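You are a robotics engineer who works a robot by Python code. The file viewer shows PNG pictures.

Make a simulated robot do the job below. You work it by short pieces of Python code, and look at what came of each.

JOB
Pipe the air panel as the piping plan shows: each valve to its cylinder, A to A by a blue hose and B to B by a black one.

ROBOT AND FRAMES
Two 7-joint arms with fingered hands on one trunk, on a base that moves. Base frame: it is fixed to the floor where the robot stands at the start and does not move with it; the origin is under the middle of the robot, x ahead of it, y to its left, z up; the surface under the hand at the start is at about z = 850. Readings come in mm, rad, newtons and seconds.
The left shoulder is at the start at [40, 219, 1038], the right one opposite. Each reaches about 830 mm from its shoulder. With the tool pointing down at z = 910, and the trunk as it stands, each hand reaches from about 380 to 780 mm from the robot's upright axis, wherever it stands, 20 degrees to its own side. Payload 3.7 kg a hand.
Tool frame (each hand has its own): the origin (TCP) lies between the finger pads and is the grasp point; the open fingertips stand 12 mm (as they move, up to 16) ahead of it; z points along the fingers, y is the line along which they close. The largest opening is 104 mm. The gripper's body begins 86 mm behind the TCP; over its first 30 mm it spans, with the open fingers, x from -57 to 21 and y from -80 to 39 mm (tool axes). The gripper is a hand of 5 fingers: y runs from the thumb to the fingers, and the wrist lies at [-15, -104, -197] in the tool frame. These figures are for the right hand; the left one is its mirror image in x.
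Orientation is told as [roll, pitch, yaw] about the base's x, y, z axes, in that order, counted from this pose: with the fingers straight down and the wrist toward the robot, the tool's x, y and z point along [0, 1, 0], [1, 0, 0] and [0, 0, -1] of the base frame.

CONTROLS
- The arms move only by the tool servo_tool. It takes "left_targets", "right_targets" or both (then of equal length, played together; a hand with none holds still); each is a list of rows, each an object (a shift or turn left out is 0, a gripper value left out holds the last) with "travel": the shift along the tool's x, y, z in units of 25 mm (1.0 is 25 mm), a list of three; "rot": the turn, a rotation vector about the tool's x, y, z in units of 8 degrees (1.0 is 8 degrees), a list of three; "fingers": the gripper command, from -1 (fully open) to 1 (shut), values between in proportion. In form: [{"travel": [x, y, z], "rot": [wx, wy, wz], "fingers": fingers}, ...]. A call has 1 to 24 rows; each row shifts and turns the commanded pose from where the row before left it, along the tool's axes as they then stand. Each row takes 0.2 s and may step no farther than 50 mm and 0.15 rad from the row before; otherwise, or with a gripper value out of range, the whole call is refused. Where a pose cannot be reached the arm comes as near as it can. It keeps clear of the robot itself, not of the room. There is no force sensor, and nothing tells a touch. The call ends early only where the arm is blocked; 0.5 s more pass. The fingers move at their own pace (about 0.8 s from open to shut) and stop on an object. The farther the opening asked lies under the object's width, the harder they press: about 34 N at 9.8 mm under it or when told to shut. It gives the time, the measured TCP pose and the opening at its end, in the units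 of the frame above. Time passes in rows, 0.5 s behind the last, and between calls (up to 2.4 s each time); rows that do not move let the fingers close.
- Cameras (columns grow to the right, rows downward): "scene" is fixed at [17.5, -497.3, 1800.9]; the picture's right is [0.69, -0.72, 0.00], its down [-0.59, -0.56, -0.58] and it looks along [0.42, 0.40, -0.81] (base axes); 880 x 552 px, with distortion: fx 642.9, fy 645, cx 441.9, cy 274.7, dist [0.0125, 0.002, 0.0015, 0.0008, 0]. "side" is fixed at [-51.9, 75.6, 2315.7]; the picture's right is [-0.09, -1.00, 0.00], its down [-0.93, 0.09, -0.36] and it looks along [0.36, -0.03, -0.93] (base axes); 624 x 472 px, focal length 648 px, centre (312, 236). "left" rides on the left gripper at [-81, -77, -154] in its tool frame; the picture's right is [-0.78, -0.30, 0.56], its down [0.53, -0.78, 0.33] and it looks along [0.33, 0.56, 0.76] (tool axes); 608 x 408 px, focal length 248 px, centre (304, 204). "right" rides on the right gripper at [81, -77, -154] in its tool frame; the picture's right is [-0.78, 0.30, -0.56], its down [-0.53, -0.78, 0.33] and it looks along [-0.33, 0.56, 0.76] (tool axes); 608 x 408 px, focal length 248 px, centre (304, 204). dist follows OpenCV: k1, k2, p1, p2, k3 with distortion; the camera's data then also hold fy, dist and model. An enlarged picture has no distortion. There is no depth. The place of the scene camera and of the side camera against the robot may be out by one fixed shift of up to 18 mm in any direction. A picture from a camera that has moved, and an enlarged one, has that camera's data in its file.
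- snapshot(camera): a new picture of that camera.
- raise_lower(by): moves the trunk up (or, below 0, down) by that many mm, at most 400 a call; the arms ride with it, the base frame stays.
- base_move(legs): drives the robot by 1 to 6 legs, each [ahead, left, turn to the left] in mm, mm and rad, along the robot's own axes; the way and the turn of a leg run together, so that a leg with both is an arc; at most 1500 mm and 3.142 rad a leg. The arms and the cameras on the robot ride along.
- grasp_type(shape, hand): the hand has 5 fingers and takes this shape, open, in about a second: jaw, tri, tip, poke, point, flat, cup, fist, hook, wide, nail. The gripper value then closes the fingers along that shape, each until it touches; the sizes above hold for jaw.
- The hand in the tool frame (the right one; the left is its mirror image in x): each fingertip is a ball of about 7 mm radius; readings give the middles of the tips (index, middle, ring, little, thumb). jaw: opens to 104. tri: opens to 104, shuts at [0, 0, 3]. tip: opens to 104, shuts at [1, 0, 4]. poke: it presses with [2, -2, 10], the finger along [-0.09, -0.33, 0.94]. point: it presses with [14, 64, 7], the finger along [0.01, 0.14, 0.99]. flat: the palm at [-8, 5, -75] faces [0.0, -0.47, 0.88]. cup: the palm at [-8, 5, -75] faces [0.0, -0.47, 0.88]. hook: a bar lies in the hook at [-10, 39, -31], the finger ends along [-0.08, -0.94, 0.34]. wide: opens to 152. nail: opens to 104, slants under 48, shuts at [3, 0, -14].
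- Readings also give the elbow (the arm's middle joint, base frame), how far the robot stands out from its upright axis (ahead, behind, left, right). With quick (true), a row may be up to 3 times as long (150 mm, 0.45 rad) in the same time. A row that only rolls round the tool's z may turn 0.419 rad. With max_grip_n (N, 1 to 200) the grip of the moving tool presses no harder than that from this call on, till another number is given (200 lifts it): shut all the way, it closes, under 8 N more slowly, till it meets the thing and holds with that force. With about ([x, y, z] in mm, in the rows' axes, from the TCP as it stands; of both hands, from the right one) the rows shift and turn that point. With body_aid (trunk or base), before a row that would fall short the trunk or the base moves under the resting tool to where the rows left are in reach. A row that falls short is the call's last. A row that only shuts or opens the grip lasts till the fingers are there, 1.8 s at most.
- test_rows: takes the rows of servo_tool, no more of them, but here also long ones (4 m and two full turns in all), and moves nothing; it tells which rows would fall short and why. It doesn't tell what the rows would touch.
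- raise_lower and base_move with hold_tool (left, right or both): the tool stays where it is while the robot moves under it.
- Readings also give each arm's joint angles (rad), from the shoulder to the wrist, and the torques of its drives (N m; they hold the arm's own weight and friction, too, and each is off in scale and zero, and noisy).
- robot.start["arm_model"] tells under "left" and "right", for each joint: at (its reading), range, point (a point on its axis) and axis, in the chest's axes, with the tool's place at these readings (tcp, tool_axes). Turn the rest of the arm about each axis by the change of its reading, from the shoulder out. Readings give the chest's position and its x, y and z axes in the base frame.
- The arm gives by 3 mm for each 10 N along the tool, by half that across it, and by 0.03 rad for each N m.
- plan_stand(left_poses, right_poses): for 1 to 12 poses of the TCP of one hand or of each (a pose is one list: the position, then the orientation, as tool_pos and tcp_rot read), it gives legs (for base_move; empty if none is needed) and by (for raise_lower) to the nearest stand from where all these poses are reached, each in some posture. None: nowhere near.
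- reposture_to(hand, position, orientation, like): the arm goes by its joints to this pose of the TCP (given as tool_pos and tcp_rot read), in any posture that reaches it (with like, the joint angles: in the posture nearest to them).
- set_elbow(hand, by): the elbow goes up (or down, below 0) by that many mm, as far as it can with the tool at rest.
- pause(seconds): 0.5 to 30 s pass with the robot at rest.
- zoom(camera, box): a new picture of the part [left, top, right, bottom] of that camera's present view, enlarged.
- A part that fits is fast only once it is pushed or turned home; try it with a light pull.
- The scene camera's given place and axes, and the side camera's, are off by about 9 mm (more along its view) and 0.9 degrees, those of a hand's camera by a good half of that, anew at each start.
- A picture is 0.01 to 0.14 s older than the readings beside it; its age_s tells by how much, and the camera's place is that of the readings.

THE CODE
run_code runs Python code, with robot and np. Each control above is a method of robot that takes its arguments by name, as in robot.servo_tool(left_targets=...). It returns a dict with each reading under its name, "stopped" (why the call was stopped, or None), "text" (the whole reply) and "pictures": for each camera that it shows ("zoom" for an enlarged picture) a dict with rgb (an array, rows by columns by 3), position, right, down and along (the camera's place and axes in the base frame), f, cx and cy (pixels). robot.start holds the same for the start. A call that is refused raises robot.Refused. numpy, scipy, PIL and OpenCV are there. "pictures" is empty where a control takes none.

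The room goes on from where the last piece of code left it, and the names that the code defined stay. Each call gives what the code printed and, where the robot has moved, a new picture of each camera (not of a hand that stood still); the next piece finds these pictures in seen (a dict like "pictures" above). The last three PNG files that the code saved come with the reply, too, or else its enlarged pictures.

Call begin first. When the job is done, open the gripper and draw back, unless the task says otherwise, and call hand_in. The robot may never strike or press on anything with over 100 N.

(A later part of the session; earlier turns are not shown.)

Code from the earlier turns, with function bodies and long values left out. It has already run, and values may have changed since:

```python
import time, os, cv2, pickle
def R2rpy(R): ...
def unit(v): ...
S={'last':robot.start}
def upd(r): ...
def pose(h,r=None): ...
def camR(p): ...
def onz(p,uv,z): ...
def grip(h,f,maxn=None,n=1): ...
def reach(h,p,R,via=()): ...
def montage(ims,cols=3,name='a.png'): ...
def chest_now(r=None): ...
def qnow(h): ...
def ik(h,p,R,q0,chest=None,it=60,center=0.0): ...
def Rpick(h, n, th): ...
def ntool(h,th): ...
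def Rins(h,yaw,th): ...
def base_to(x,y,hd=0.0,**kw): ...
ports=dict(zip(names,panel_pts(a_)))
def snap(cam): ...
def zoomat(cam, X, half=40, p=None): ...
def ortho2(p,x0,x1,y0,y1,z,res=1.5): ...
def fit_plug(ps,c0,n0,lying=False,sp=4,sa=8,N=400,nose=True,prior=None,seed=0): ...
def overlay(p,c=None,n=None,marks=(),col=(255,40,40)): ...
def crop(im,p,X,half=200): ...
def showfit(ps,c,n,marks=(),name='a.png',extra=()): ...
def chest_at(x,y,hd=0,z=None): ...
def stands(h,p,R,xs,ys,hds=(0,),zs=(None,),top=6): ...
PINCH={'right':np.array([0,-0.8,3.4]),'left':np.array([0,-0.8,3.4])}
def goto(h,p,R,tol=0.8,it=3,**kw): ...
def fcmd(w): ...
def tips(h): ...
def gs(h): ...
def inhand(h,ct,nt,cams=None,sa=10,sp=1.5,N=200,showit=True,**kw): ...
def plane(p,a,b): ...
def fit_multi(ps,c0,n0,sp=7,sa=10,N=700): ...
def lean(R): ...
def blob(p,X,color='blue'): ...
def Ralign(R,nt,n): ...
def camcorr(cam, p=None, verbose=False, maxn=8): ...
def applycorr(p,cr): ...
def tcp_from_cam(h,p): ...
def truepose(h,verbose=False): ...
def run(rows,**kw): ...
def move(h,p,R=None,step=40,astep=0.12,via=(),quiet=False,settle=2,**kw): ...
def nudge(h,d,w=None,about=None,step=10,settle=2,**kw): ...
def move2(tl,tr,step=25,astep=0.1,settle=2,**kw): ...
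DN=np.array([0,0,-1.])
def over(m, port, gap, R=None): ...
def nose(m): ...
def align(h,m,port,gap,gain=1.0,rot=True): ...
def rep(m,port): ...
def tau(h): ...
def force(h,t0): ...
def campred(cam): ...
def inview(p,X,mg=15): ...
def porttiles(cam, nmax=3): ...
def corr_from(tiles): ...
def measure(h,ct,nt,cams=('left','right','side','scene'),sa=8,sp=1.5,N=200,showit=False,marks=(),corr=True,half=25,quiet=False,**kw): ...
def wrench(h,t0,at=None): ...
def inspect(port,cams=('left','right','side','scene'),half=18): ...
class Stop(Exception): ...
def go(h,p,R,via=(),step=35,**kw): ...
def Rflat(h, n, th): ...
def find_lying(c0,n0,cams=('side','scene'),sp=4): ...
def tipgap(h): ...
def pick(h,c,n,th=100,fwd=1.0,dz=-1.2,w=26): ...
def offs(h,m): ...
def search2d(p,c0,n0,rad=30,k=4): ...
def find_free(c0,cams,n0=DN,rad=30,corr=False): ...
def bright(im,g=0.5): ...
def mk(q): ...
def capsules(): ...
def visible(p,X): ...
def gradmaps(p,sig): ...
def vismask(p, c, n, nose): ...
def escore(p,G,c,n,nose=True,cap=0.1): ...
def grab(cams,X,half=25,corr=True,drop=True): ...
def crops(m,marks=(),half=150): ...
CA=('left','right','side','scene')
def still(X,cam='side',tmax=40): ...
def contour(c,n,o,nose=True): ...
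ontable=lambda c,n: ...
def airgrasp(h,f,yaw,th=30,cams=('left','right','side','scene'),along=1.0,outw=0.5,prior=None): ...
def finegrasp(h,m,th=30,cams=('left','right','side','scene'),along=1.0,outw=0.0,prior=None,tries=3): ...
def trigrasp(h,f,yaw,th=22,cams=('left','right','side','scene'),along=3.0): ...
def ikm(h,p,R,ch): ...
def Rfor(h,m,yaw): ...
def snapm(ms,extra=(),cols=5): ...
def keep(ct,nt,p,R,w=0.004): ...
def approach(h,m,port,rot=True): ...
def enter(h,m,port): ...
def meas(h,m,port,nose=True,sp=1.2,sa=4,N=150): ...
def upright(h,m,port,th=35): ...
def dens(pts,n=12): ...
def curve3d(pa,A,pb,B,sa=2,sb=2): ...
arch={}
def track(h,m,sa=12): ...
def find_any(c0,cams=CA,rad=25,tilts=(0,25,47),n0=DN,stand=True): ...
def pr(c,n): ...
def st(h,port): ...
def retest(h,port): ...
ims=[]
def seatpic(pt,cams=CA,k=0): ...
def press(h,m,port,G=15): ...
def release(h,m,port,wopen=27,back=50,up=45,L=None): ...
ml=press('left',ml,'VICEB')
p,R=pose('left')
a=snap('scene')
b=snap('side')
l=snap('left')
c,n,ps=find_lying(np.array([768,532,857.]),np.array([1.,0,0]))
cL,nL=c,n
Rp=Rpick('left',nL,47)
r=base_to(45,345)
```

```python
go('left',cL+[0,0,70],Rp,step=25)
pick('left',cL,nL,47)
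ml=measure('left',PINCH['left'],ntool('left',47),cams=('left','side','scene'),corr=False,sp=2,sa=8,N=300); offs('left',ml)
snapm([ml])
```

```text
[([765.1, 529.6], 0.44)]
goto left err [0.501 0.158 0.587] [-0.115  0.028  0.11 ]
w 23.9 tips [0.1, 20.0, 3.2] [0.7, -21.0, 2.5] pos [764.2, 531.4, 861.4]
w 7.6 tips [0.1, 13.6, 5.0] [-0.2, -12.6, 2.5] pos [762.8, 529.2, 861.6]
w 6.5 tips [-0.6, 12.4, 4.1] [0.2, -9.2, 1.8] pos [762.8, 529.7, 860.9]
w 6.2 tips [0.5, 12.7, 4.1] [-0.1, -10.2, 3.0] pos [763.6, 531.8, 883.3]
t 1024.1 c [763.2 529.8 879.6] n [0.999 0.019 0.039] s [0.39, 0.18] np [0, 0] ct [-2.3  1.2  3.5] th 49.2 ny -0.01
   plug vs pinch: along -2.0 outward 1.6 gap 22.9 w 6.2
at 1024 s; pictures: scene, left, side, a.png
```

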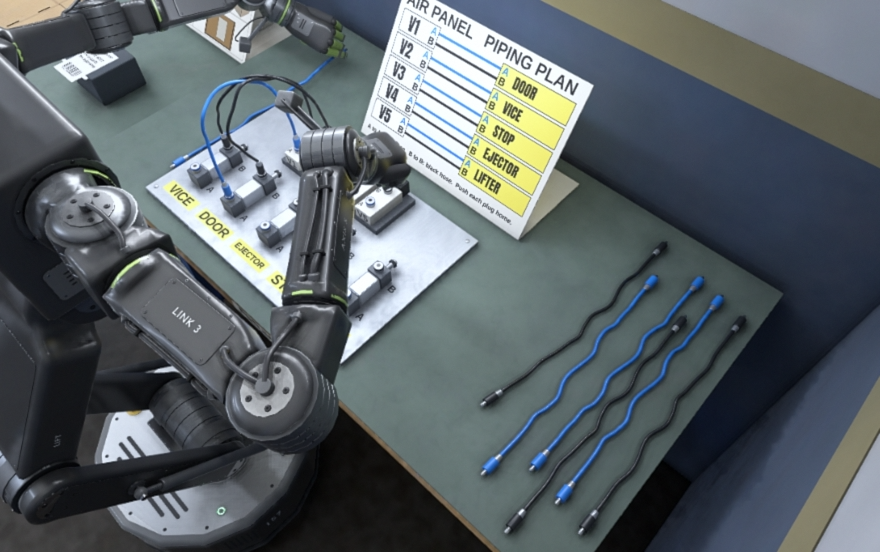

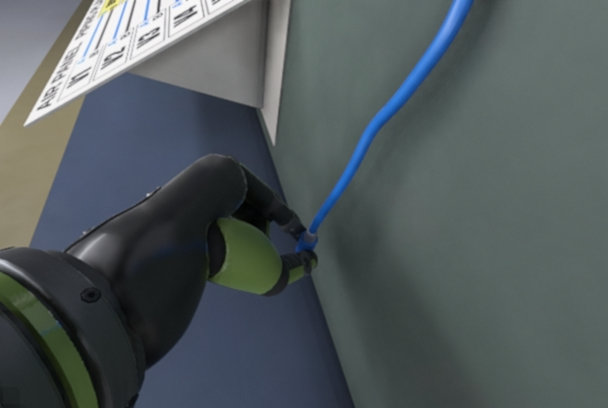

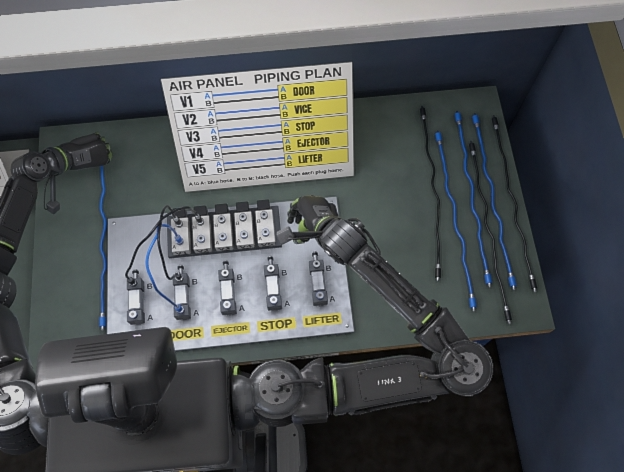

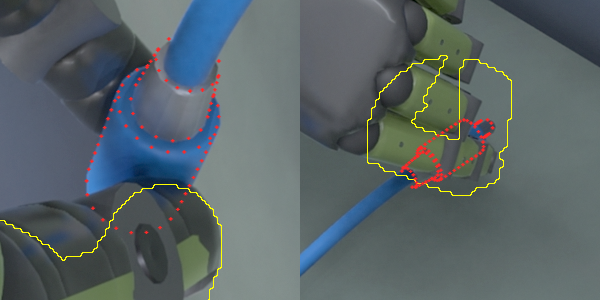

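```python
go('left',np.array([700,575,1100.]),Rins('left',-90,62),step=25)
base_to(-25,360)
go('left',np.array([600,610,1220.]),Rins('left',-90,75),step=25)
base_to(-100,380)
go('left',np.array([470,620,1275.]),Rins('left',-90,85),step=15); gs('left')
ml=track('left',ml,8); print(S['last']['left_elbow'],S['last']['left_joint angles'])
ims=[zoomat(cn,[390,590,890.],90)['rgb'] for cn in('left','side','scene')]
montage(ims,2)
```

```text
left hand would fall short: row 1, 2, 3, 4 (row 1: the arm is stretched; short by 11.0 mm and 0.087 rad; no clear posture reaches the last pose from here; it does with the base 300.0 mm ahead and 0.0 to the left; with body_aid the robot looks for a place from which the rows are in reach)
Traceback (most recent call last):
  File "code136", line 1, in <module>
    go('left',np.array([700,575,1100.]),Rins('left',-90,62),step=25)
    ~~^^^^^^^^^^^^^^^^^^^^^^^^^^^^^^^^^^^^^^^^^^^^^^^^^^^^^^^^^^^^^^
  File "code59", line 5, in go
    if not ok: print(t.split('\n')[0]); raise Stop('reach '+h)
                                        ^^^^^^^^^^^^^^^^^^^^^^
Stop: reach left
at 1024 s; pictures: scene, side
```

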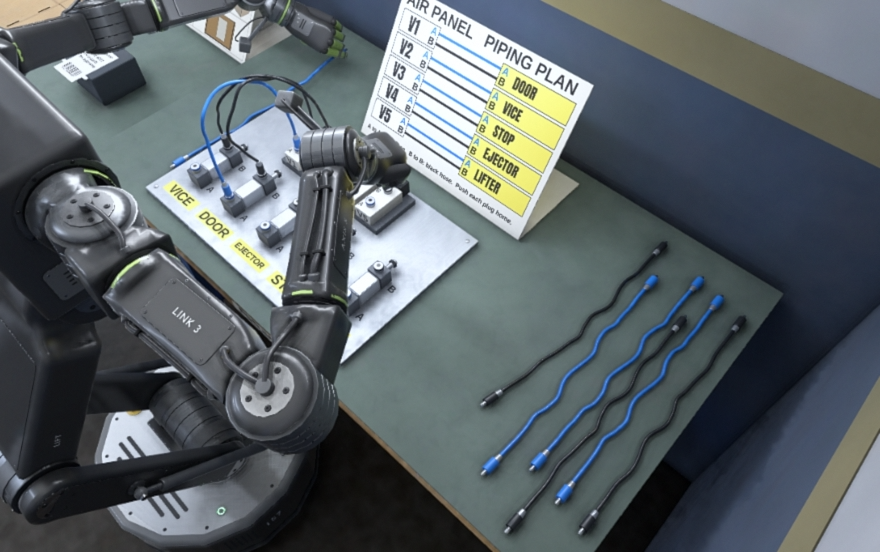

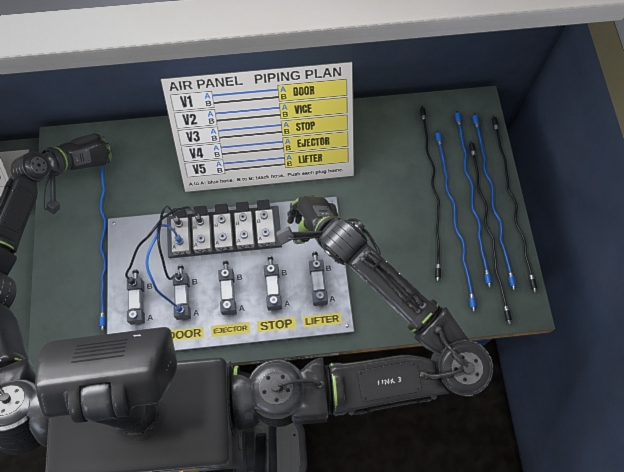

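```python
print(np.degrees(R2rpy(pose('left')[1])))
go('left',np.array([700,575,1100.]),Rins('left',-90,-62),step=25)
base_to(-25,360)
go('left',np.array([600,610,1220.]),Rins('left',-90,-72),step=25)
base_to(-100,380)
go('left',np.array([480,620,1275.]),Rins('left',-90,-78),step=15); gs('left')
ml=track('left',ml,8); print(S['last']['left_elbow'],S['last']['left_joint angles'])
ims=[zoomat(cn,[390,590,890.],90)['rgb'] for cn in('left','side','scene')]
montage(ims,2)
```

```text
[ 42.915   0.057 -89.381]
base [-20.5, 362.2, -0.006]
base [-103.1, 380.4, 0.003]
w 6.8 tips [-1.1, 11.4, 4.3] [-1.1, -10.9, 2.7] pos [479.4, 618.9, 1273.5]
t 1035.3 c [ 482.6  617.5 1270.1] n [0.768 0.007 0.641] s [0.5] np [0] ct [-3.1  1.3  3.7] th 52.1 ny -0.01
   plug vs pinch: along -1.5 outward 1.4 gap 22.4 w 6.8
[90.9, 874.9, 1175.4] [1.422, 1.098, -0.878, 1.829, 1.552, -0.731, -1.353]
at 1039 s; pictures: scene, right, left, side, a.png
```

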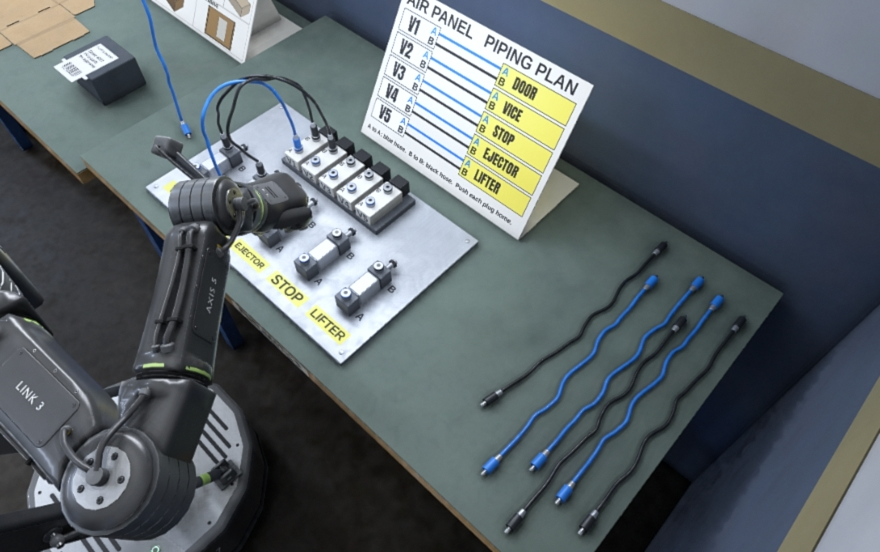

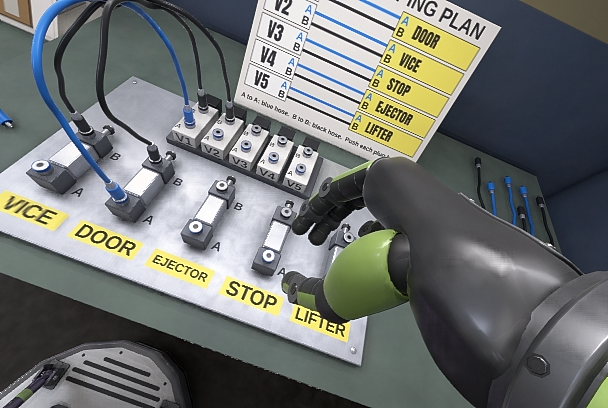

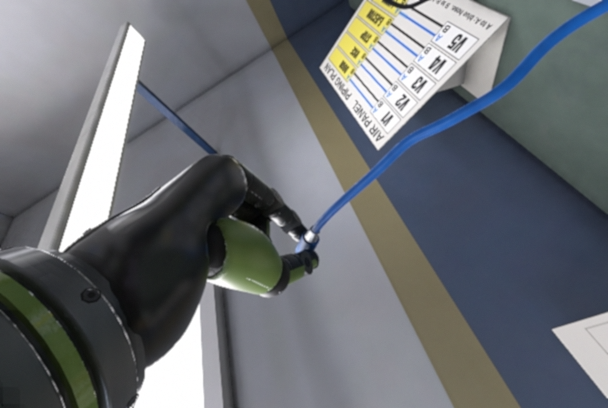

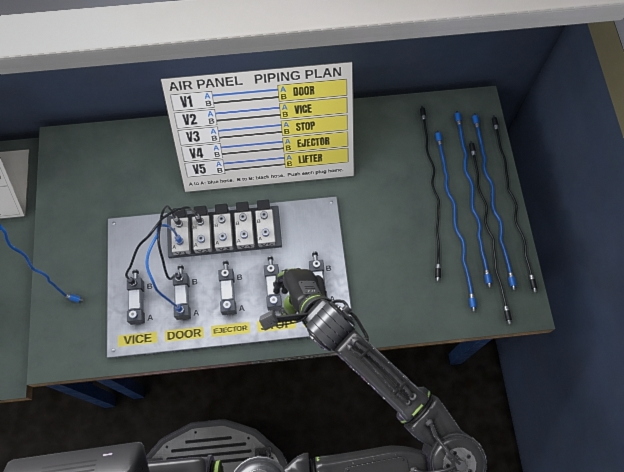

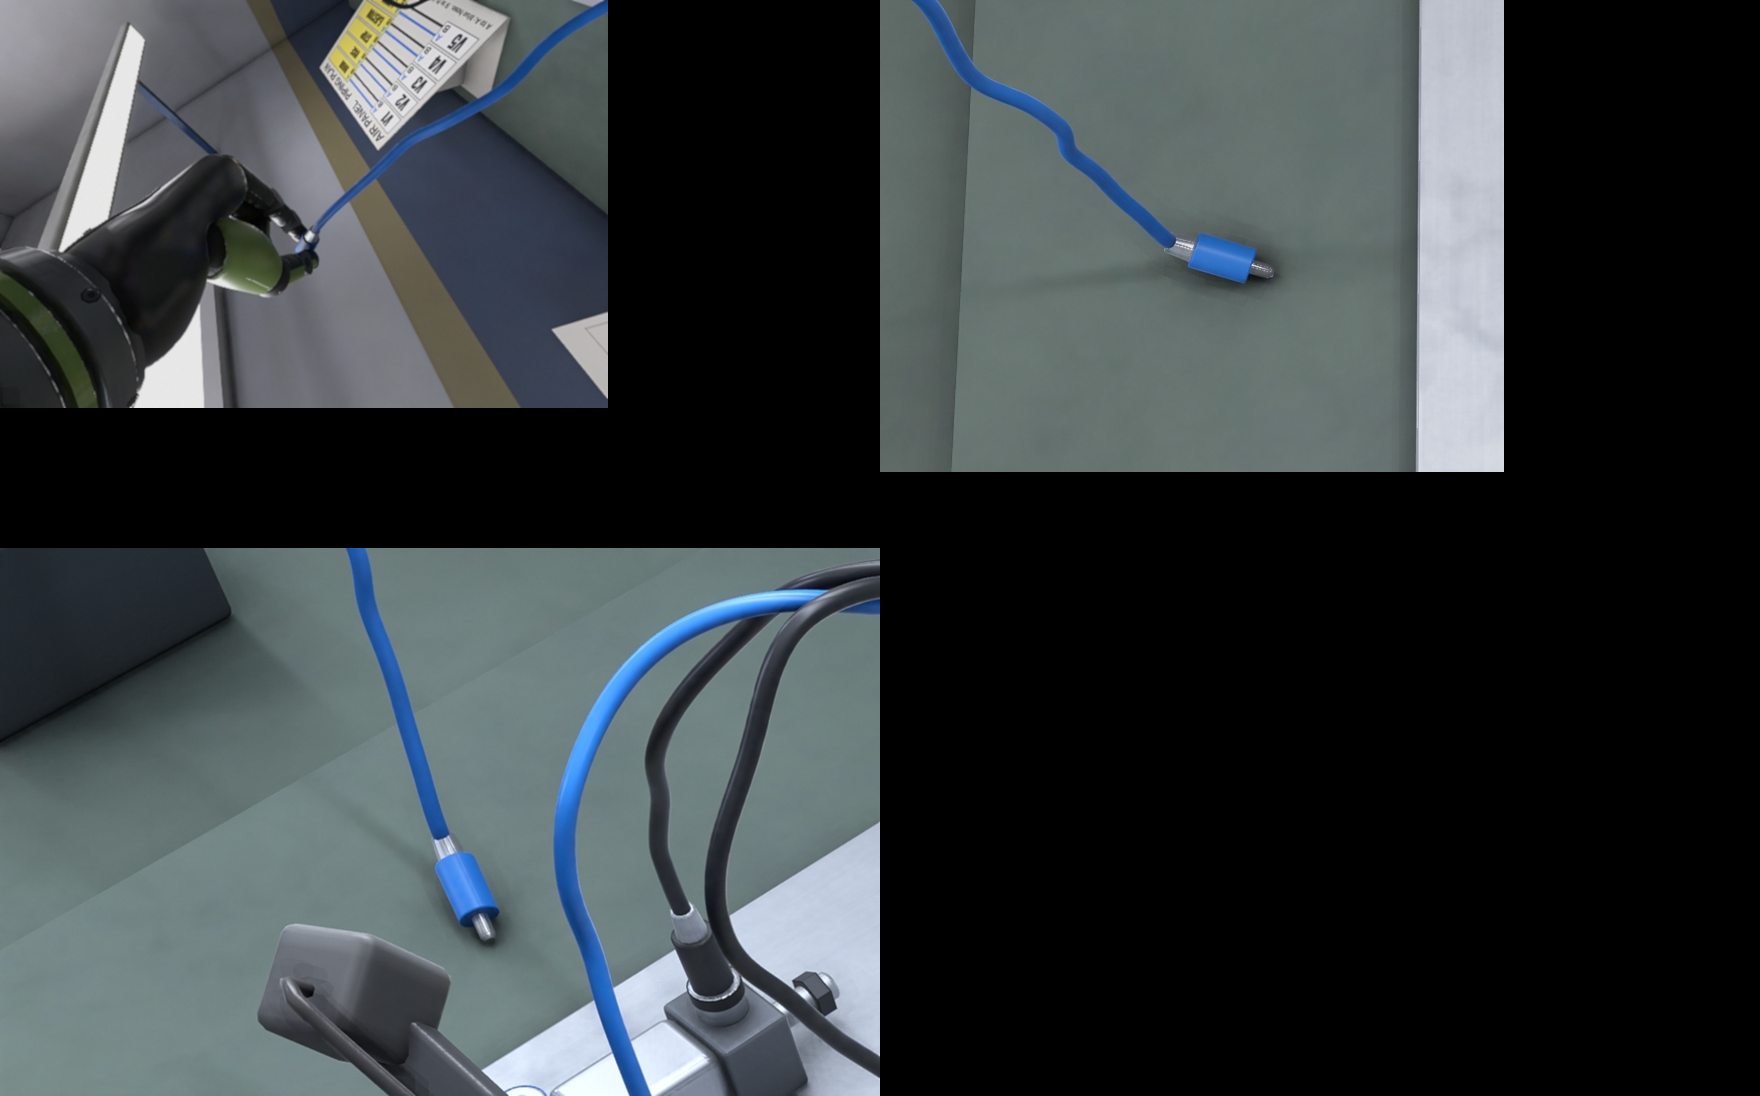

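```python
RRc=Rins('right',-25,22)
grip('right',fcmd(32),maxn=30)
go('right',np.array([300,520,1160.]),RRc,via=[(np.array([250,200,1160.]),Rins('right',-10,20))])
print(S['last']['right_elbow'])
go('right',np.array([335,560,950.]),RRc,step=20); print(S['last']['right_elbow'])
nudge('left',np.array([-25,-8,27.]),step=4); upd(robot.pause(seconds=2))
f=find_any([388,598,868],cams=('right','side','scene'),rad=22); snapm([f])
```

```text
[212.6, 195.3, 1337.7]
[241.5, 232.4, 1153.1]
free plug [397.4 608.8 867.7] [-0.02   0.012 -1.   ] 0.35 tilt 1 nose z 847.7
at 1057 s; pictures: scene, right, left, side, a.png
```

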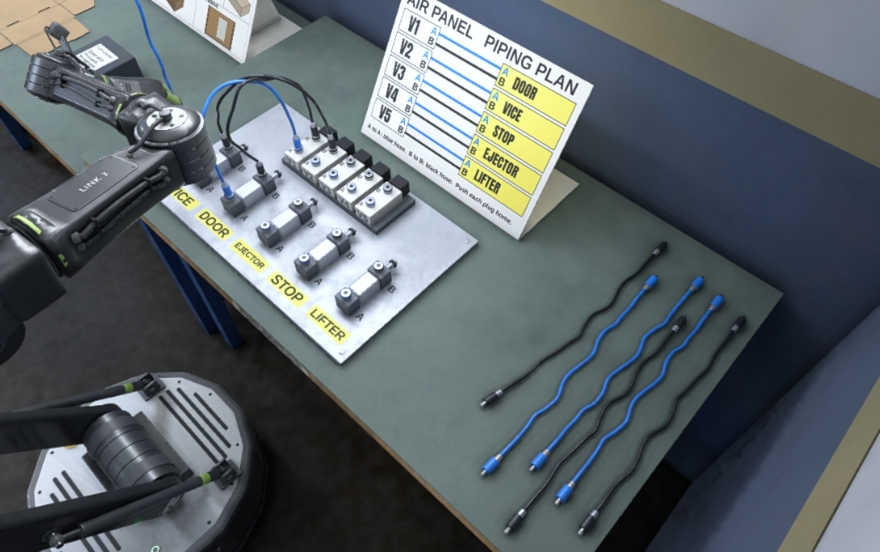

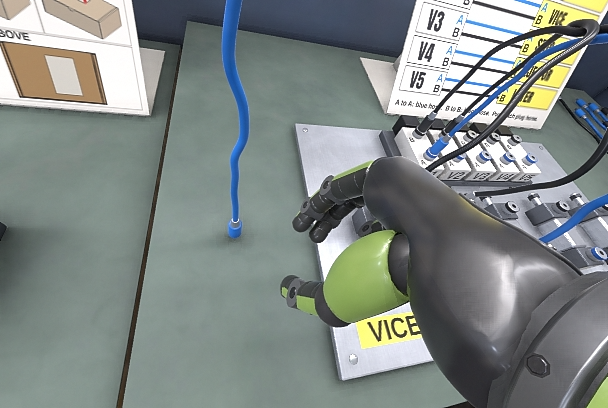

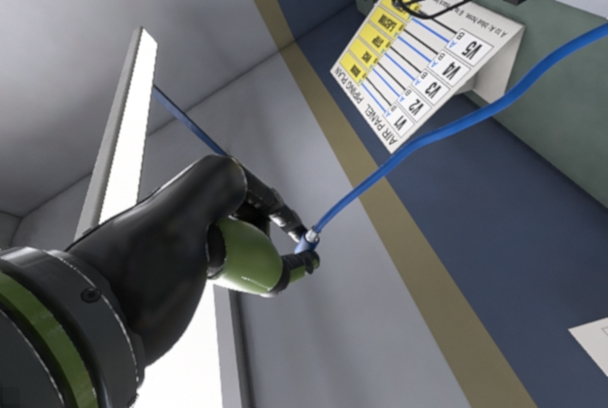

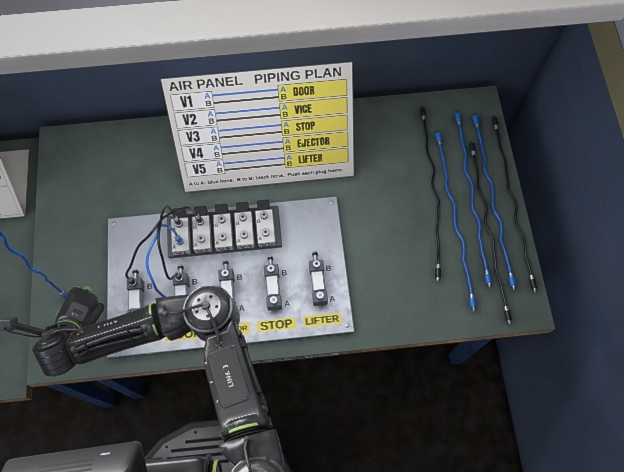

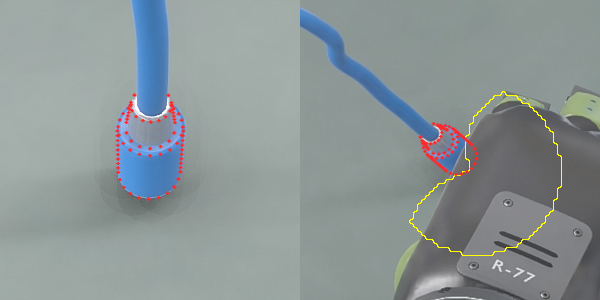

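```python
def mkarch(pa,pb,top=None,n=15):
    A,B=ports[pa]+[0,0,32],ports[pb]+[0,0,32]; d=np.linalg.norm((B-A)[:2]); top=top or 940+np.sqrt(max(0,(395/2.25)**2-(d/2.6)**2))
    t=np.linspace(0,np.pi,n); s=(1-np.cos(t))/2; P=A[None]+s[:,None]*(B-A)[None]; P[:,2]+=np.sin(t)**0.8*(top-P[:,2].mean()); return np.nan_to_num(P)
arch['V2B']=mkarch('V2B','VICEB',1100)
def segd(P,a,b):
    t=np.clip((P-a)@(b-a)/max(1e-9,(b-a)@(b-a)),0,1); return np.linalg.norm(P-(a+t[:,None]*(b-a)),axis=1)
def clear(h,p,R,el=None,ch=None,skip=()):
    sx=1 if h=='right' else -1; V=lambda x,y,z: p+R@np.array([sx*x,y,z],float)
    if el is None: el=ik(h,p,R,qnow(h),ch or chest_now(),it=40,center=0.05)[3]
    parts={'thumb':(V(0,-20,3),V(4,-42,-55),10),'thumbbase':(V(4,-42,-55),V(2,-35,-85),17),'index':(V(9,21,3),V(8,45,-40),9),'middle':(V(-9,21,3),V(-9,45,-40),9),'ring':(V(-26,33,-30),V(-46,28,-42),9),'knuck':(V(-42,25,-80),V(3,25,-80),20),'palm':(V(-32,-15,-115),V(-2,-15,-115),26),
           'wrist':(V(-15,-55,-133),V(-15,-104,-197),42),'fore':(V(-15,-104,-197),np.array(el,float),48),'cam':(V(81,-77,-154),V(81,-77,-154),24),'stalk':(V(81,-77,-154),V(20,-70,-150),8)}
    out=[]
    for k,A in arch.items():
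        if k in skip: continue
        P=dens(A,4)
        for nm,(a_,b_,r) in parts.items(): out.append((round(float(segd(P,a_,b_).min()-r-3)),nm,k))
    out.sort(); return out[:4],np.round(el)
for yw in(-25,-10,0): print(yw,clear('right',f['c']+[0,0,6],Rins('right',yw,22)))
print(clear('right',*pose('right'),el=S['last']['right_elbow']))
```

```text
-25 ([(68, 'fore', 'V1A'), (70, 'knuck', 'V2B'), (89, 'palm', 'V2B'), (96, 'ring', 'V2B')], array([ 208.,  286., 1072.]))
-10 ([(49, 'fore', 'V1A'), (70, 'knuck', 'V2B'), (74, 'palm', 'V2B'), (90, 'wrist', 'V2B')], array([ 220.,  254., 1071.]))
0 ([(36, 'fore', 'V1A'), (67, 'palm', 'V2B'), (75, 'knuck', 'V2B'), (76, 'wrist', 'V2B')], array([ 226.,  236., 1074.]))
([(68, 'knuck', 'V2B'), (73, 'middle', 'V2B'), (74, 'ring', 'V2B'), (84, 'index', 'V2B')], array([ 242.,  232., 1153.]))
at 1057 s; pictures: none, as the robot has not moved
```

```python
def trigrasp(h,f,yaw,th=22,cams=CA,along=1.8,stand=True):
    nt=ntool(h,th); out=unit(np.cross([0,1,0],nt))*(1 if h=='right' else -1)
    R=Ralign(Rins(h,yaw,th),nt,unit(f['n']+DN)); tg=np.array([0,0.5,3.5])+along*nt+0.5*out
    pp=f['c']-R@tg; go(h,pp,R,via=[(pp+lean(R)*20+[0,0,8],R)],step=12); pr=ontable if stand else None
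    for k in range(3):
        p,R=pose(h); m=measure(h,R.T@(f['c']-p),R.T@f['n'],cams=cams,corr=False,sp=2,sa=7,N=350,prior=pr); f=m; d=m['ct']-tg
        if m['each'][0]<0.25: montage(crops(m),4); raise Stop('poor fit before closing')
        if abs(d@nt)<1.5 and abs(d@out)<1.2 and abs(d[1])<2: break
        nudge(h,m['R']@d,settle=3)
    S['pre']=crops(m)
    grip(h,fcmd(17),maxn=5); grip(h,1,maxn=5); grip(h,1,maxn=7); grip(h,1,maxn=10,n=2)
    m=measure(h,tg,nt,cams=cams,corr=False,sp=2,sa=8,N=400,prior=pr); print(np.array(S['last'][h+'_fingertips'])[[0,1,4]].tolist(),S['last'][h+'_grip_width']); return m
mr=trigrasp('right',f,yaw=-25); snapm([mr],S['pre'],cols=4); print(clear('right',*pose('right'),el=S['last']['right_elbow']))
```

```text
t 1062.4 c [395.1 605.2 870.2] n [-0.03   0.017 -0.999] s [0.48] np [0] ct [-0.9  2.2  2.8] th 21.7 ny -0.03
t 1065.4 c [394.1 604.  870.2] n [-0.028  0.015 -0.999] s [0.47, 0.17] np [0, 0] ct [-0.9 -0.7  3.4] th 21.9 ny -0.02
t 1066.4 c [394.9 604.3 869.9] n [-0.013  0.007 -1.   ] s [0.46, 0.19] np [0, 0] ct [-0.6 -0.   4.9] th 21.8 ny -0.01
t 1073.3 c [396.5 602.9 869.7] n [ 0.043  0.148 -0.988] s [0.44, 0.18] np [0, 0] ct [-1.3  2.2  4.8] th 13.1 ny -0.01
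[[8.9, 9.0, 3.5], [-8.6, 10.0, 4.5], [-0.3, -11.0, 2.4]] 6.5
([(65, 'fore', 'V1A'), (66, 'knuck', 'V2B'), (86, 'palm', 'V2B'), (92, 'ring', 'V2B')], array([ 214.,  279., 1082.]))
at 1074 s; pictures: scene, right, side, a.png
```

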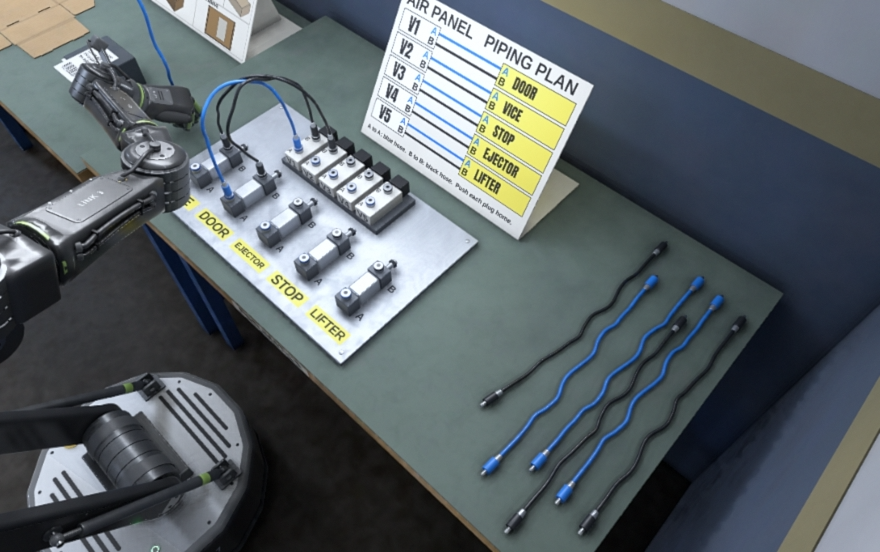

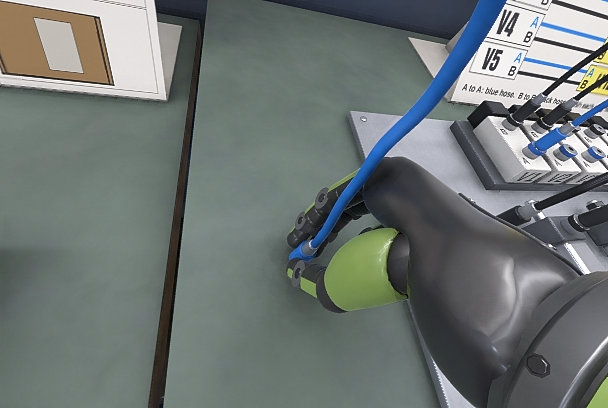

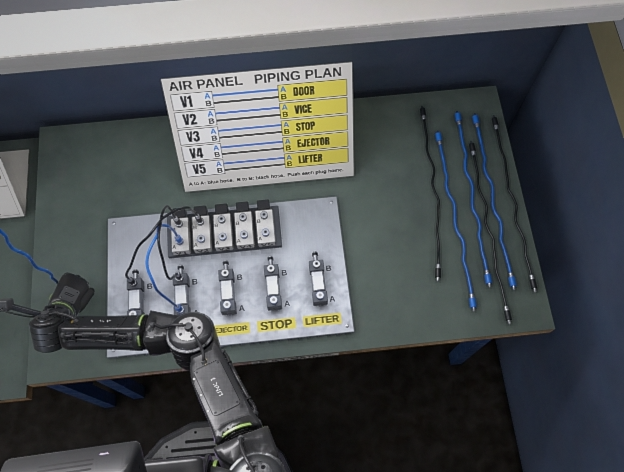

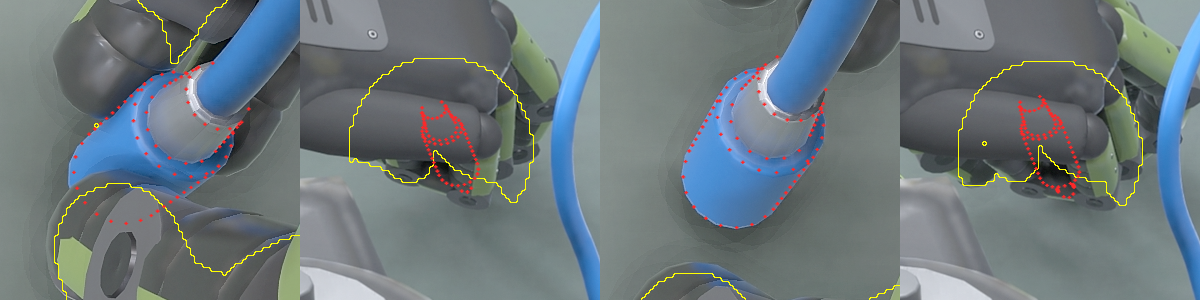

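```python
def W(): print('w',S['last']['left_grip_width'],S['last']['right_grip_width'])
nudge('right',np.array([0,0,25.]),step=8); W()
move2((np.array([440,720,1285.]),Rins('left',-50,-35)),(np.array([380,580,1000.]),Rins('right',-20,22)),step=20,astep=0.08); W()
move2((np.array([390,780,1230.]),Rins('left',-15,15)),(np.array([380,555,1110.]),Rins('right',-10,22)),step=20,astep=0.08); W()
move2((np.array([350,730,1170.]),Rins('left',0,48)),(np.array([400,535,1170.]),Rins('right',5,20)),step=20,astep=0.08); W()
ml=track('left',ml,12); mr=track('right',mr,6); snapm([ml,mr],cols=4)
```

```text
w 6.6 6.5
move2 err [ 0.2  0.1 -1.2] [1.3 2.1 2. ]
w 6.7 6.5
move2 err [ 0.8 -0.2  0. ] [-1.2  0.4 -0.9]
w 6.4 6.5
move2 err [-1.5  1.1  0.8] [-0.1 -0.1 -2.1]
w 6.4 6.5
t 1084.1 c [ 352.4  724.6 1167.3] n [-0.025  0.145 -0.989] s [0.39, 0.33] np [0, 0] ct [-2.2  0.6  3.7] th 55.9 ny -0.03
   plug vs pinch: along -1.6 outward 1.1 gap 22.5 w 6.4
t 1084.1 c [ 400.9  536.9 1166.6] n [-0.082  0.157 -0.984] s [0.44, 0.37] np [0, 0] ct [-0.8  1.3  4.2] th 10.7 ny -0.07
   plug vs pinch: along 2.0 outward -4.8 gap 22.0 w 6.5
at 1084 s; pictures: scene, right, left, side, a.png
```

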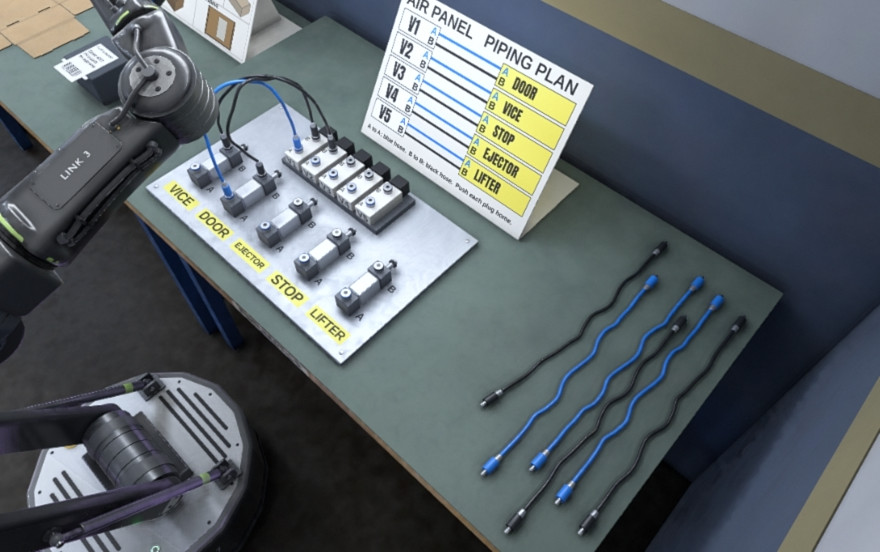

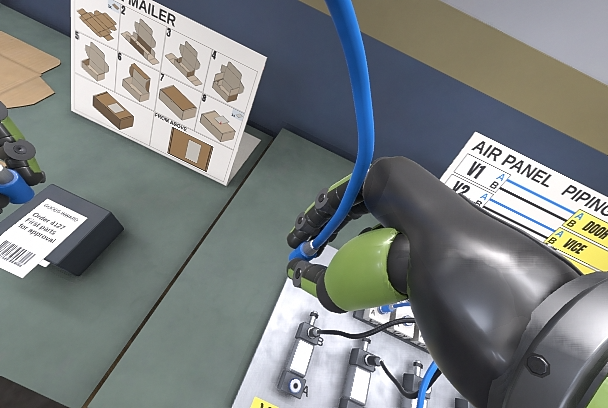

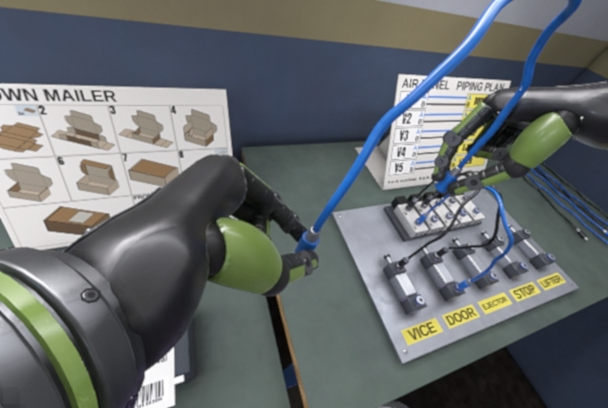

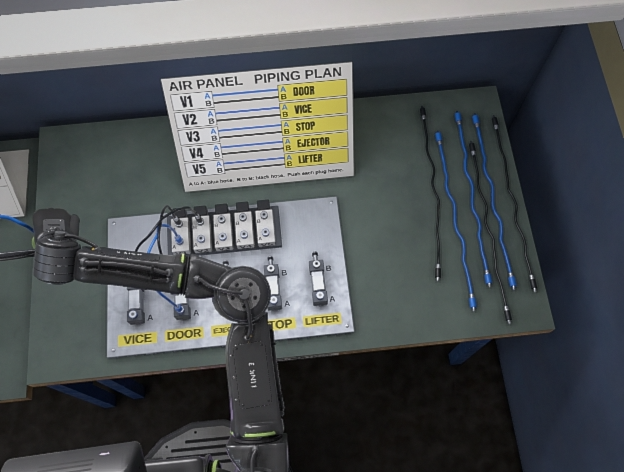

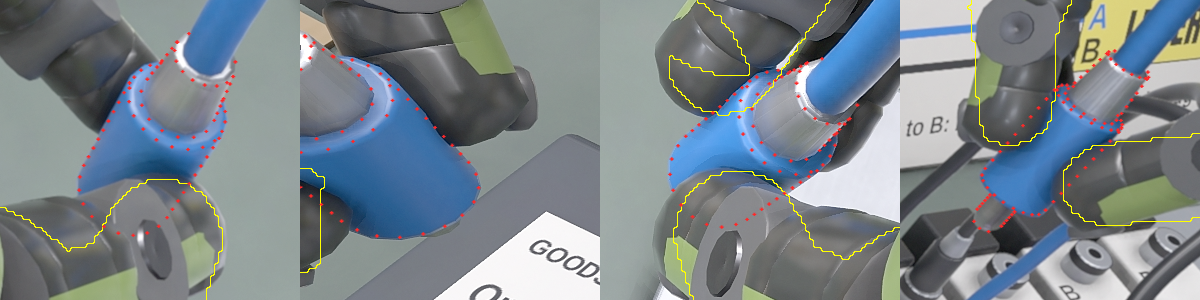

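```python
for yw in(-15,0,10,20,30):
    R=Rfor('right',mr,yw); print(yw,clear('right',ports['V2A']+[0,0,11]-R@mr['ct'],R)[0])
RLi=Rfor('left',ml,10); RRi=Rfor('right',mr,18)
print(clear('left',ports['VICEA']+[0,0,11]-RLi@ml['ct'],RLi))
move2((np.array([328,470,1165.]),RLi),(np.array([480,268,1165.]),RRi),step=22); W()
print(reach('left',ports['VICEA']+[0,0,5],RLi)[0],reach('right',ports['V2A']+[0,0,5],RRi)[0])
```

```text
-15 [(-14, 'cam', 'V1A'), (-4, 'cam', 'V1B'), (-2, 'stalk', 'V1B'), (-1, 'stalk', 'V1A')]
0 [(-21, 'cam', 'V1B'), (-9, 'cam', 'V1A'), (-8, 'index', 'V2B'), (-5, 'stalk', 'V1B')]
10 [(-8, 'cam', 'V1B'), (-5, 'index', 'V2B'), (-1, 'middle', 'V2B'), (2, 'knuck', 'V2B')]
20 [(-9, 'middle', 'V2B'), (-1, 'knuck', 'V2B'), (2, 'index', 'V2B'), (9, 'cam', 'V1B')]
30 [(-7, 'middle', 'V2B'), (-4, 'knuck', 'V2B'), (2, 'ring', 'V2B'), (9, 'index', 'V2B')]
([(38, 'index', 'V2B'), (46, 'middle', 'V2B'), (62, 'ring', 'V2B'), (74, 'knuck', 'V2B')], array([  35.,  846., 1004.]))
move2 err [ 2.2 -3.  -0.5] [-0.9 -0.8  0.7]
w 6.4 7.5
True True
at 1089 s; pictures: scene, right, left, side
```

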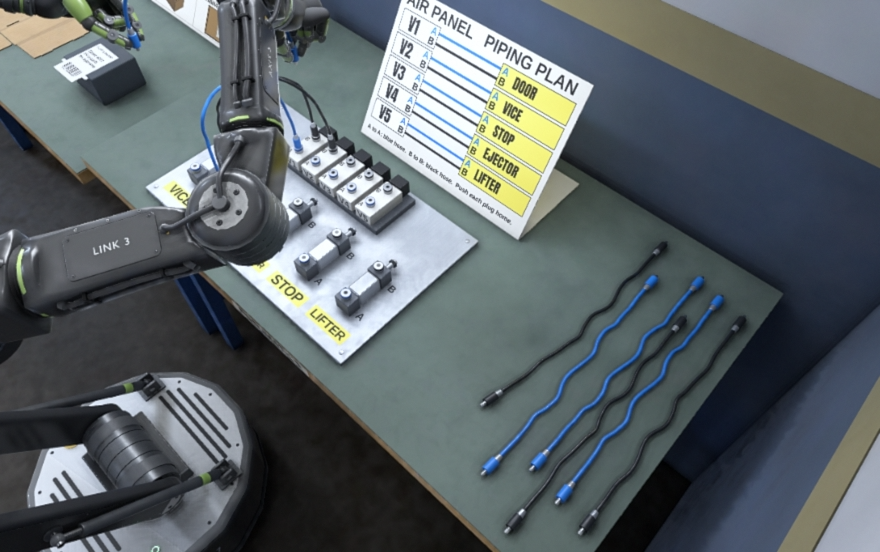

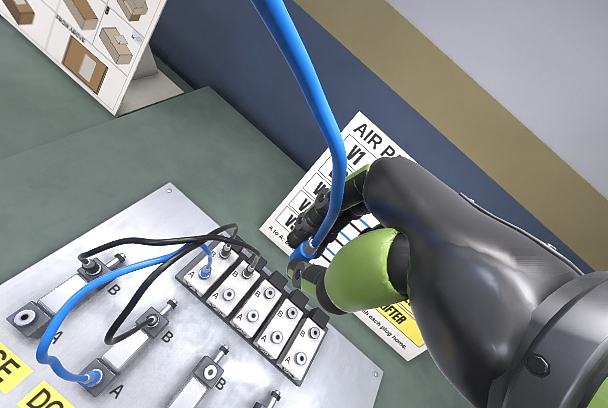

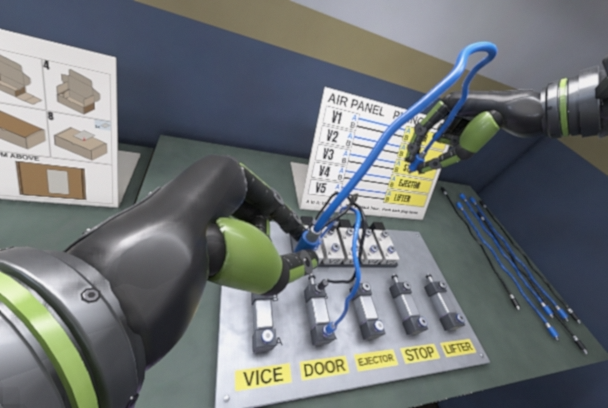

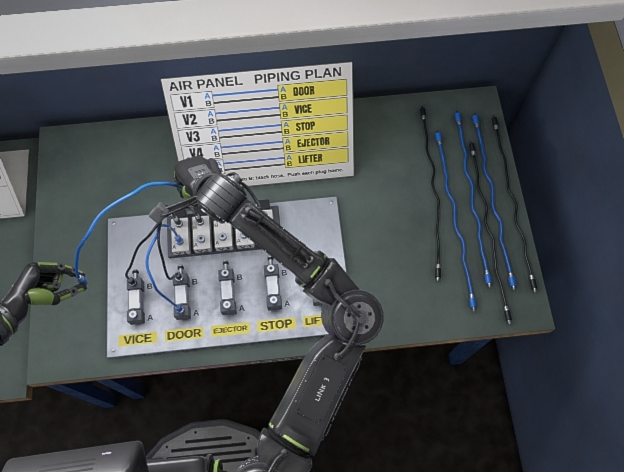

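```python
move2((np.array([335,455,1010.]),RLi),(np.array([474,262,975.]),RRi),step=15); W()
go('right',ports['V2A']+[0,0,42]-RRi@mr['ct'],RRi,step=8)
mr=measure('right',mr['ct'],mr['nt'],cams=CA,sp=1.5,sa=5,N=300); snapm([mr]); W()
```

```text
move2 err [-0.5  1.2 -0.8] [-1.  -1.5  0. ]
w 6.4 7.5
t 1094.2 c [491.4 284.6 953.1] n [-0.005 -0.02  -1.   ] s [0.43, 0.33, 0.29] np [1, 7] ct [-1.2  1.7  4.7] th 12.0 ny -0.08
w 6.4 6.4
at 1094 s; pictures: scene, right, left, side, a.png
```

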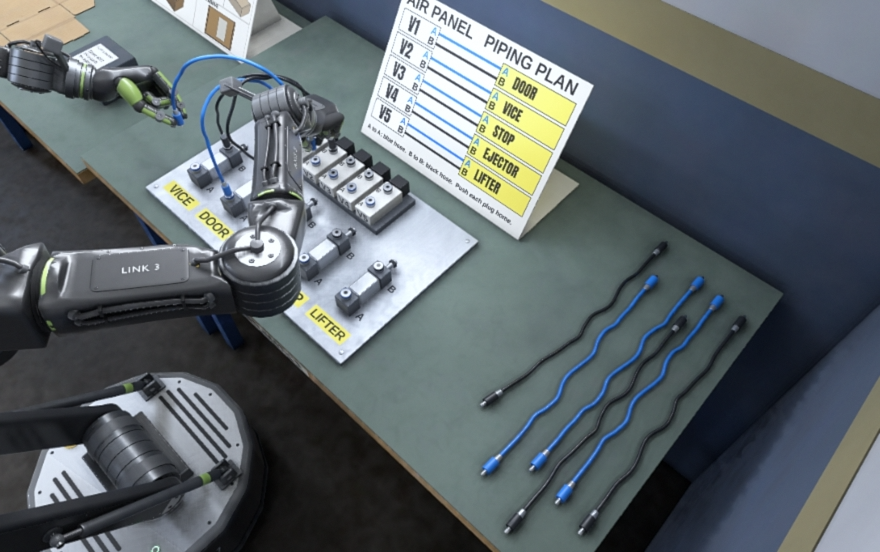

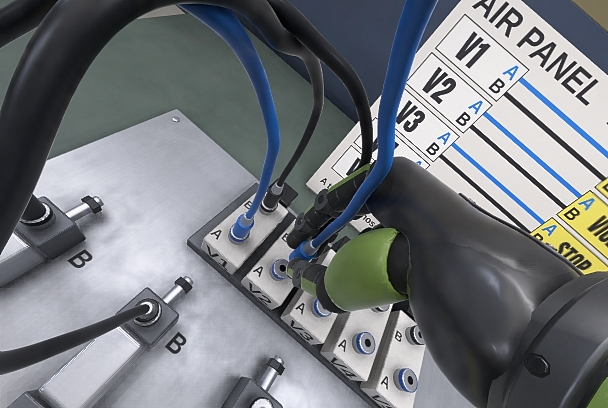

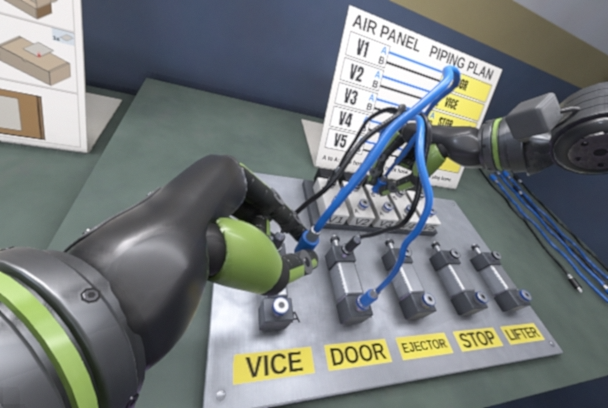

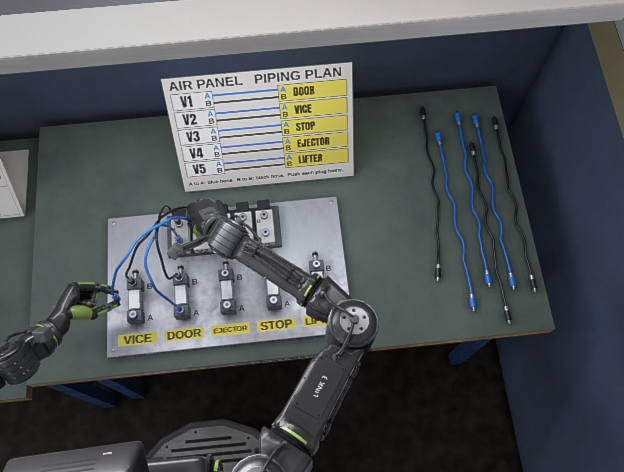

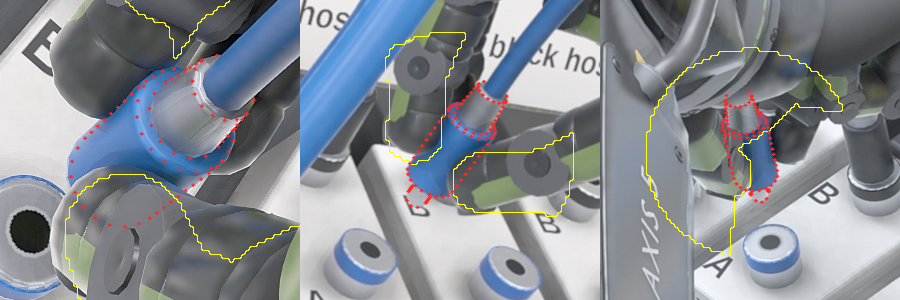

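```python
mr=approach('right',mr,'V2A'); mr=enter('right',mr,'V2A'); mr=press('right',mr,'V2A'); snapm([mr])
```

```text
nose [ 0.  -0.5  8.3] tilt 1.1 th 11 ct [-0.9  1.3  4.5] s [0.41, 0.35, 0.24] hz 32.8
 nose [-0.8  0.2  3.2] tilt 0.6 th 12 ct [-1.1  1.6  4.7] s [0.43, 0.33, 0.17, 0.23] hz 27.9
 nose [ 0.2  0.3 -1.8] tilt 3.6 th 11 ct [0.2 1.2 3.8] s [0.38, 0.32, 0.18, 0.23] hz 21.8
  F [ 0.7  0.8 -3.6]
 nose [-0.4 -0.2 -2.4] tilt 6.0 th 12 ct [-0.5  1.1  4.1] s [0.42, 0.34, 0.17, 0.23] hz 21.5
  F [ 0.7  0.9 -6.2]
 nose [-0.4  0.  -4.2] tilt 6.2 th 13 ct [0.  2.3 3.3] s [0.43, 0.31, 0.17, 0.22] hz 18.7
  F [ -2.1   0.6 -10.5] w 4.8
 nose [ 0.1 -0.3 -5. ] tilt 5.5 th 14 ct [-0.4  2.9  2.7] s [0.45, 0.29, 0.18] hz 17.3
  F [ -0.6   1.7 -15.9] w 5.1
 nose [-0.2 -0.2 -9.6] tilt 3.5 th 12 ct [-0.   3.5  2.1] s [0.42, 0.27, 0.19] hz 12.1
  F [ -3.4   0.4 -13.9] w 5.5
 nose [-0.1 -0.5 -9.4] tilt 2.7 th 13 ct [-0.6  4.2  1.7] s [0.45, 0.28, 0.19] hz 12.0
  F [ -1.5   0.7 -18.1] w 5.9
at 1104 s; pictures: scene, right, side, a.png
```

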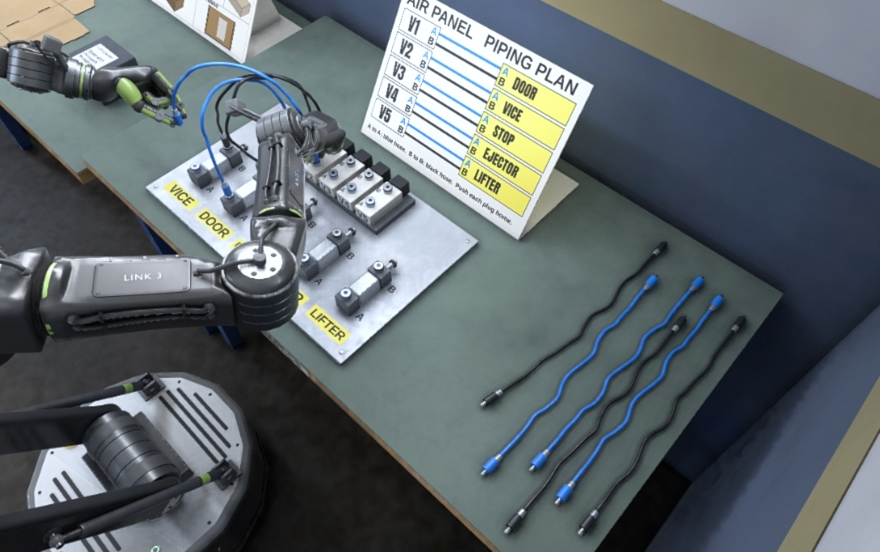

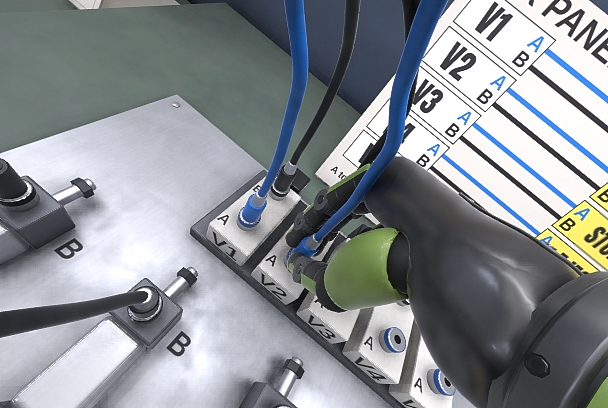

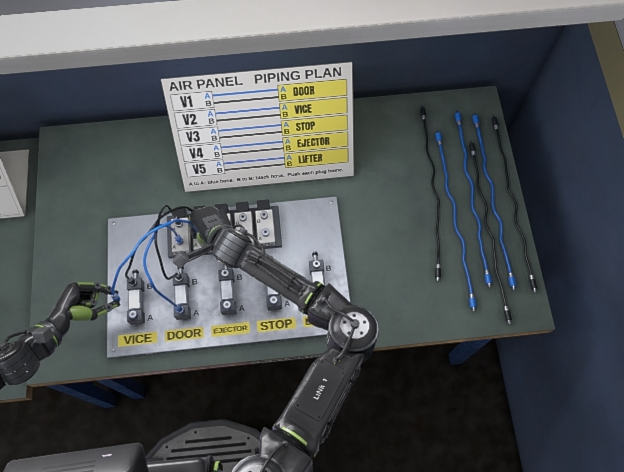

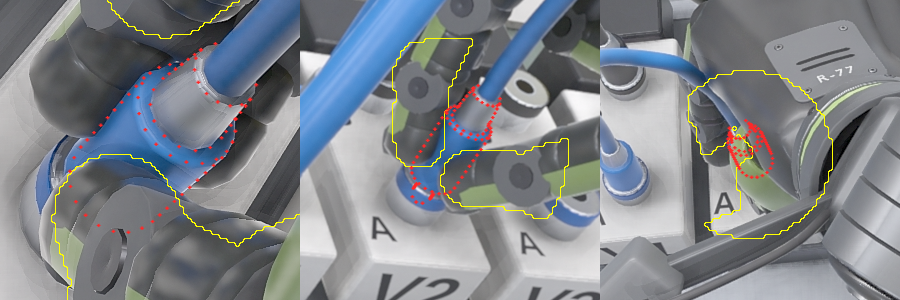

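```python
release('right',mr,'V2A',wopen=23,L=[0.15,-1,0],back=55,up=50)
montage(seatpic('V2A')+seatpic('V2B'),4)
```

```text
light pull [-2.7 -2.6  2.7]
push [ 0.3 -0.6 -9.7]
V2A seat [ 0.1 -0.4  0.2] [-0.031  0.038 -0.999] 0.44 [('left', 8), ('right', 3)]
V2B seat [0.8 0.5 0.4] [-0.063 -0.023 -0.998] 0.38 [('left', 7), ('right', 3), ('side', None)]
at 1110 s; pictures: scene, right, side, a.png
```

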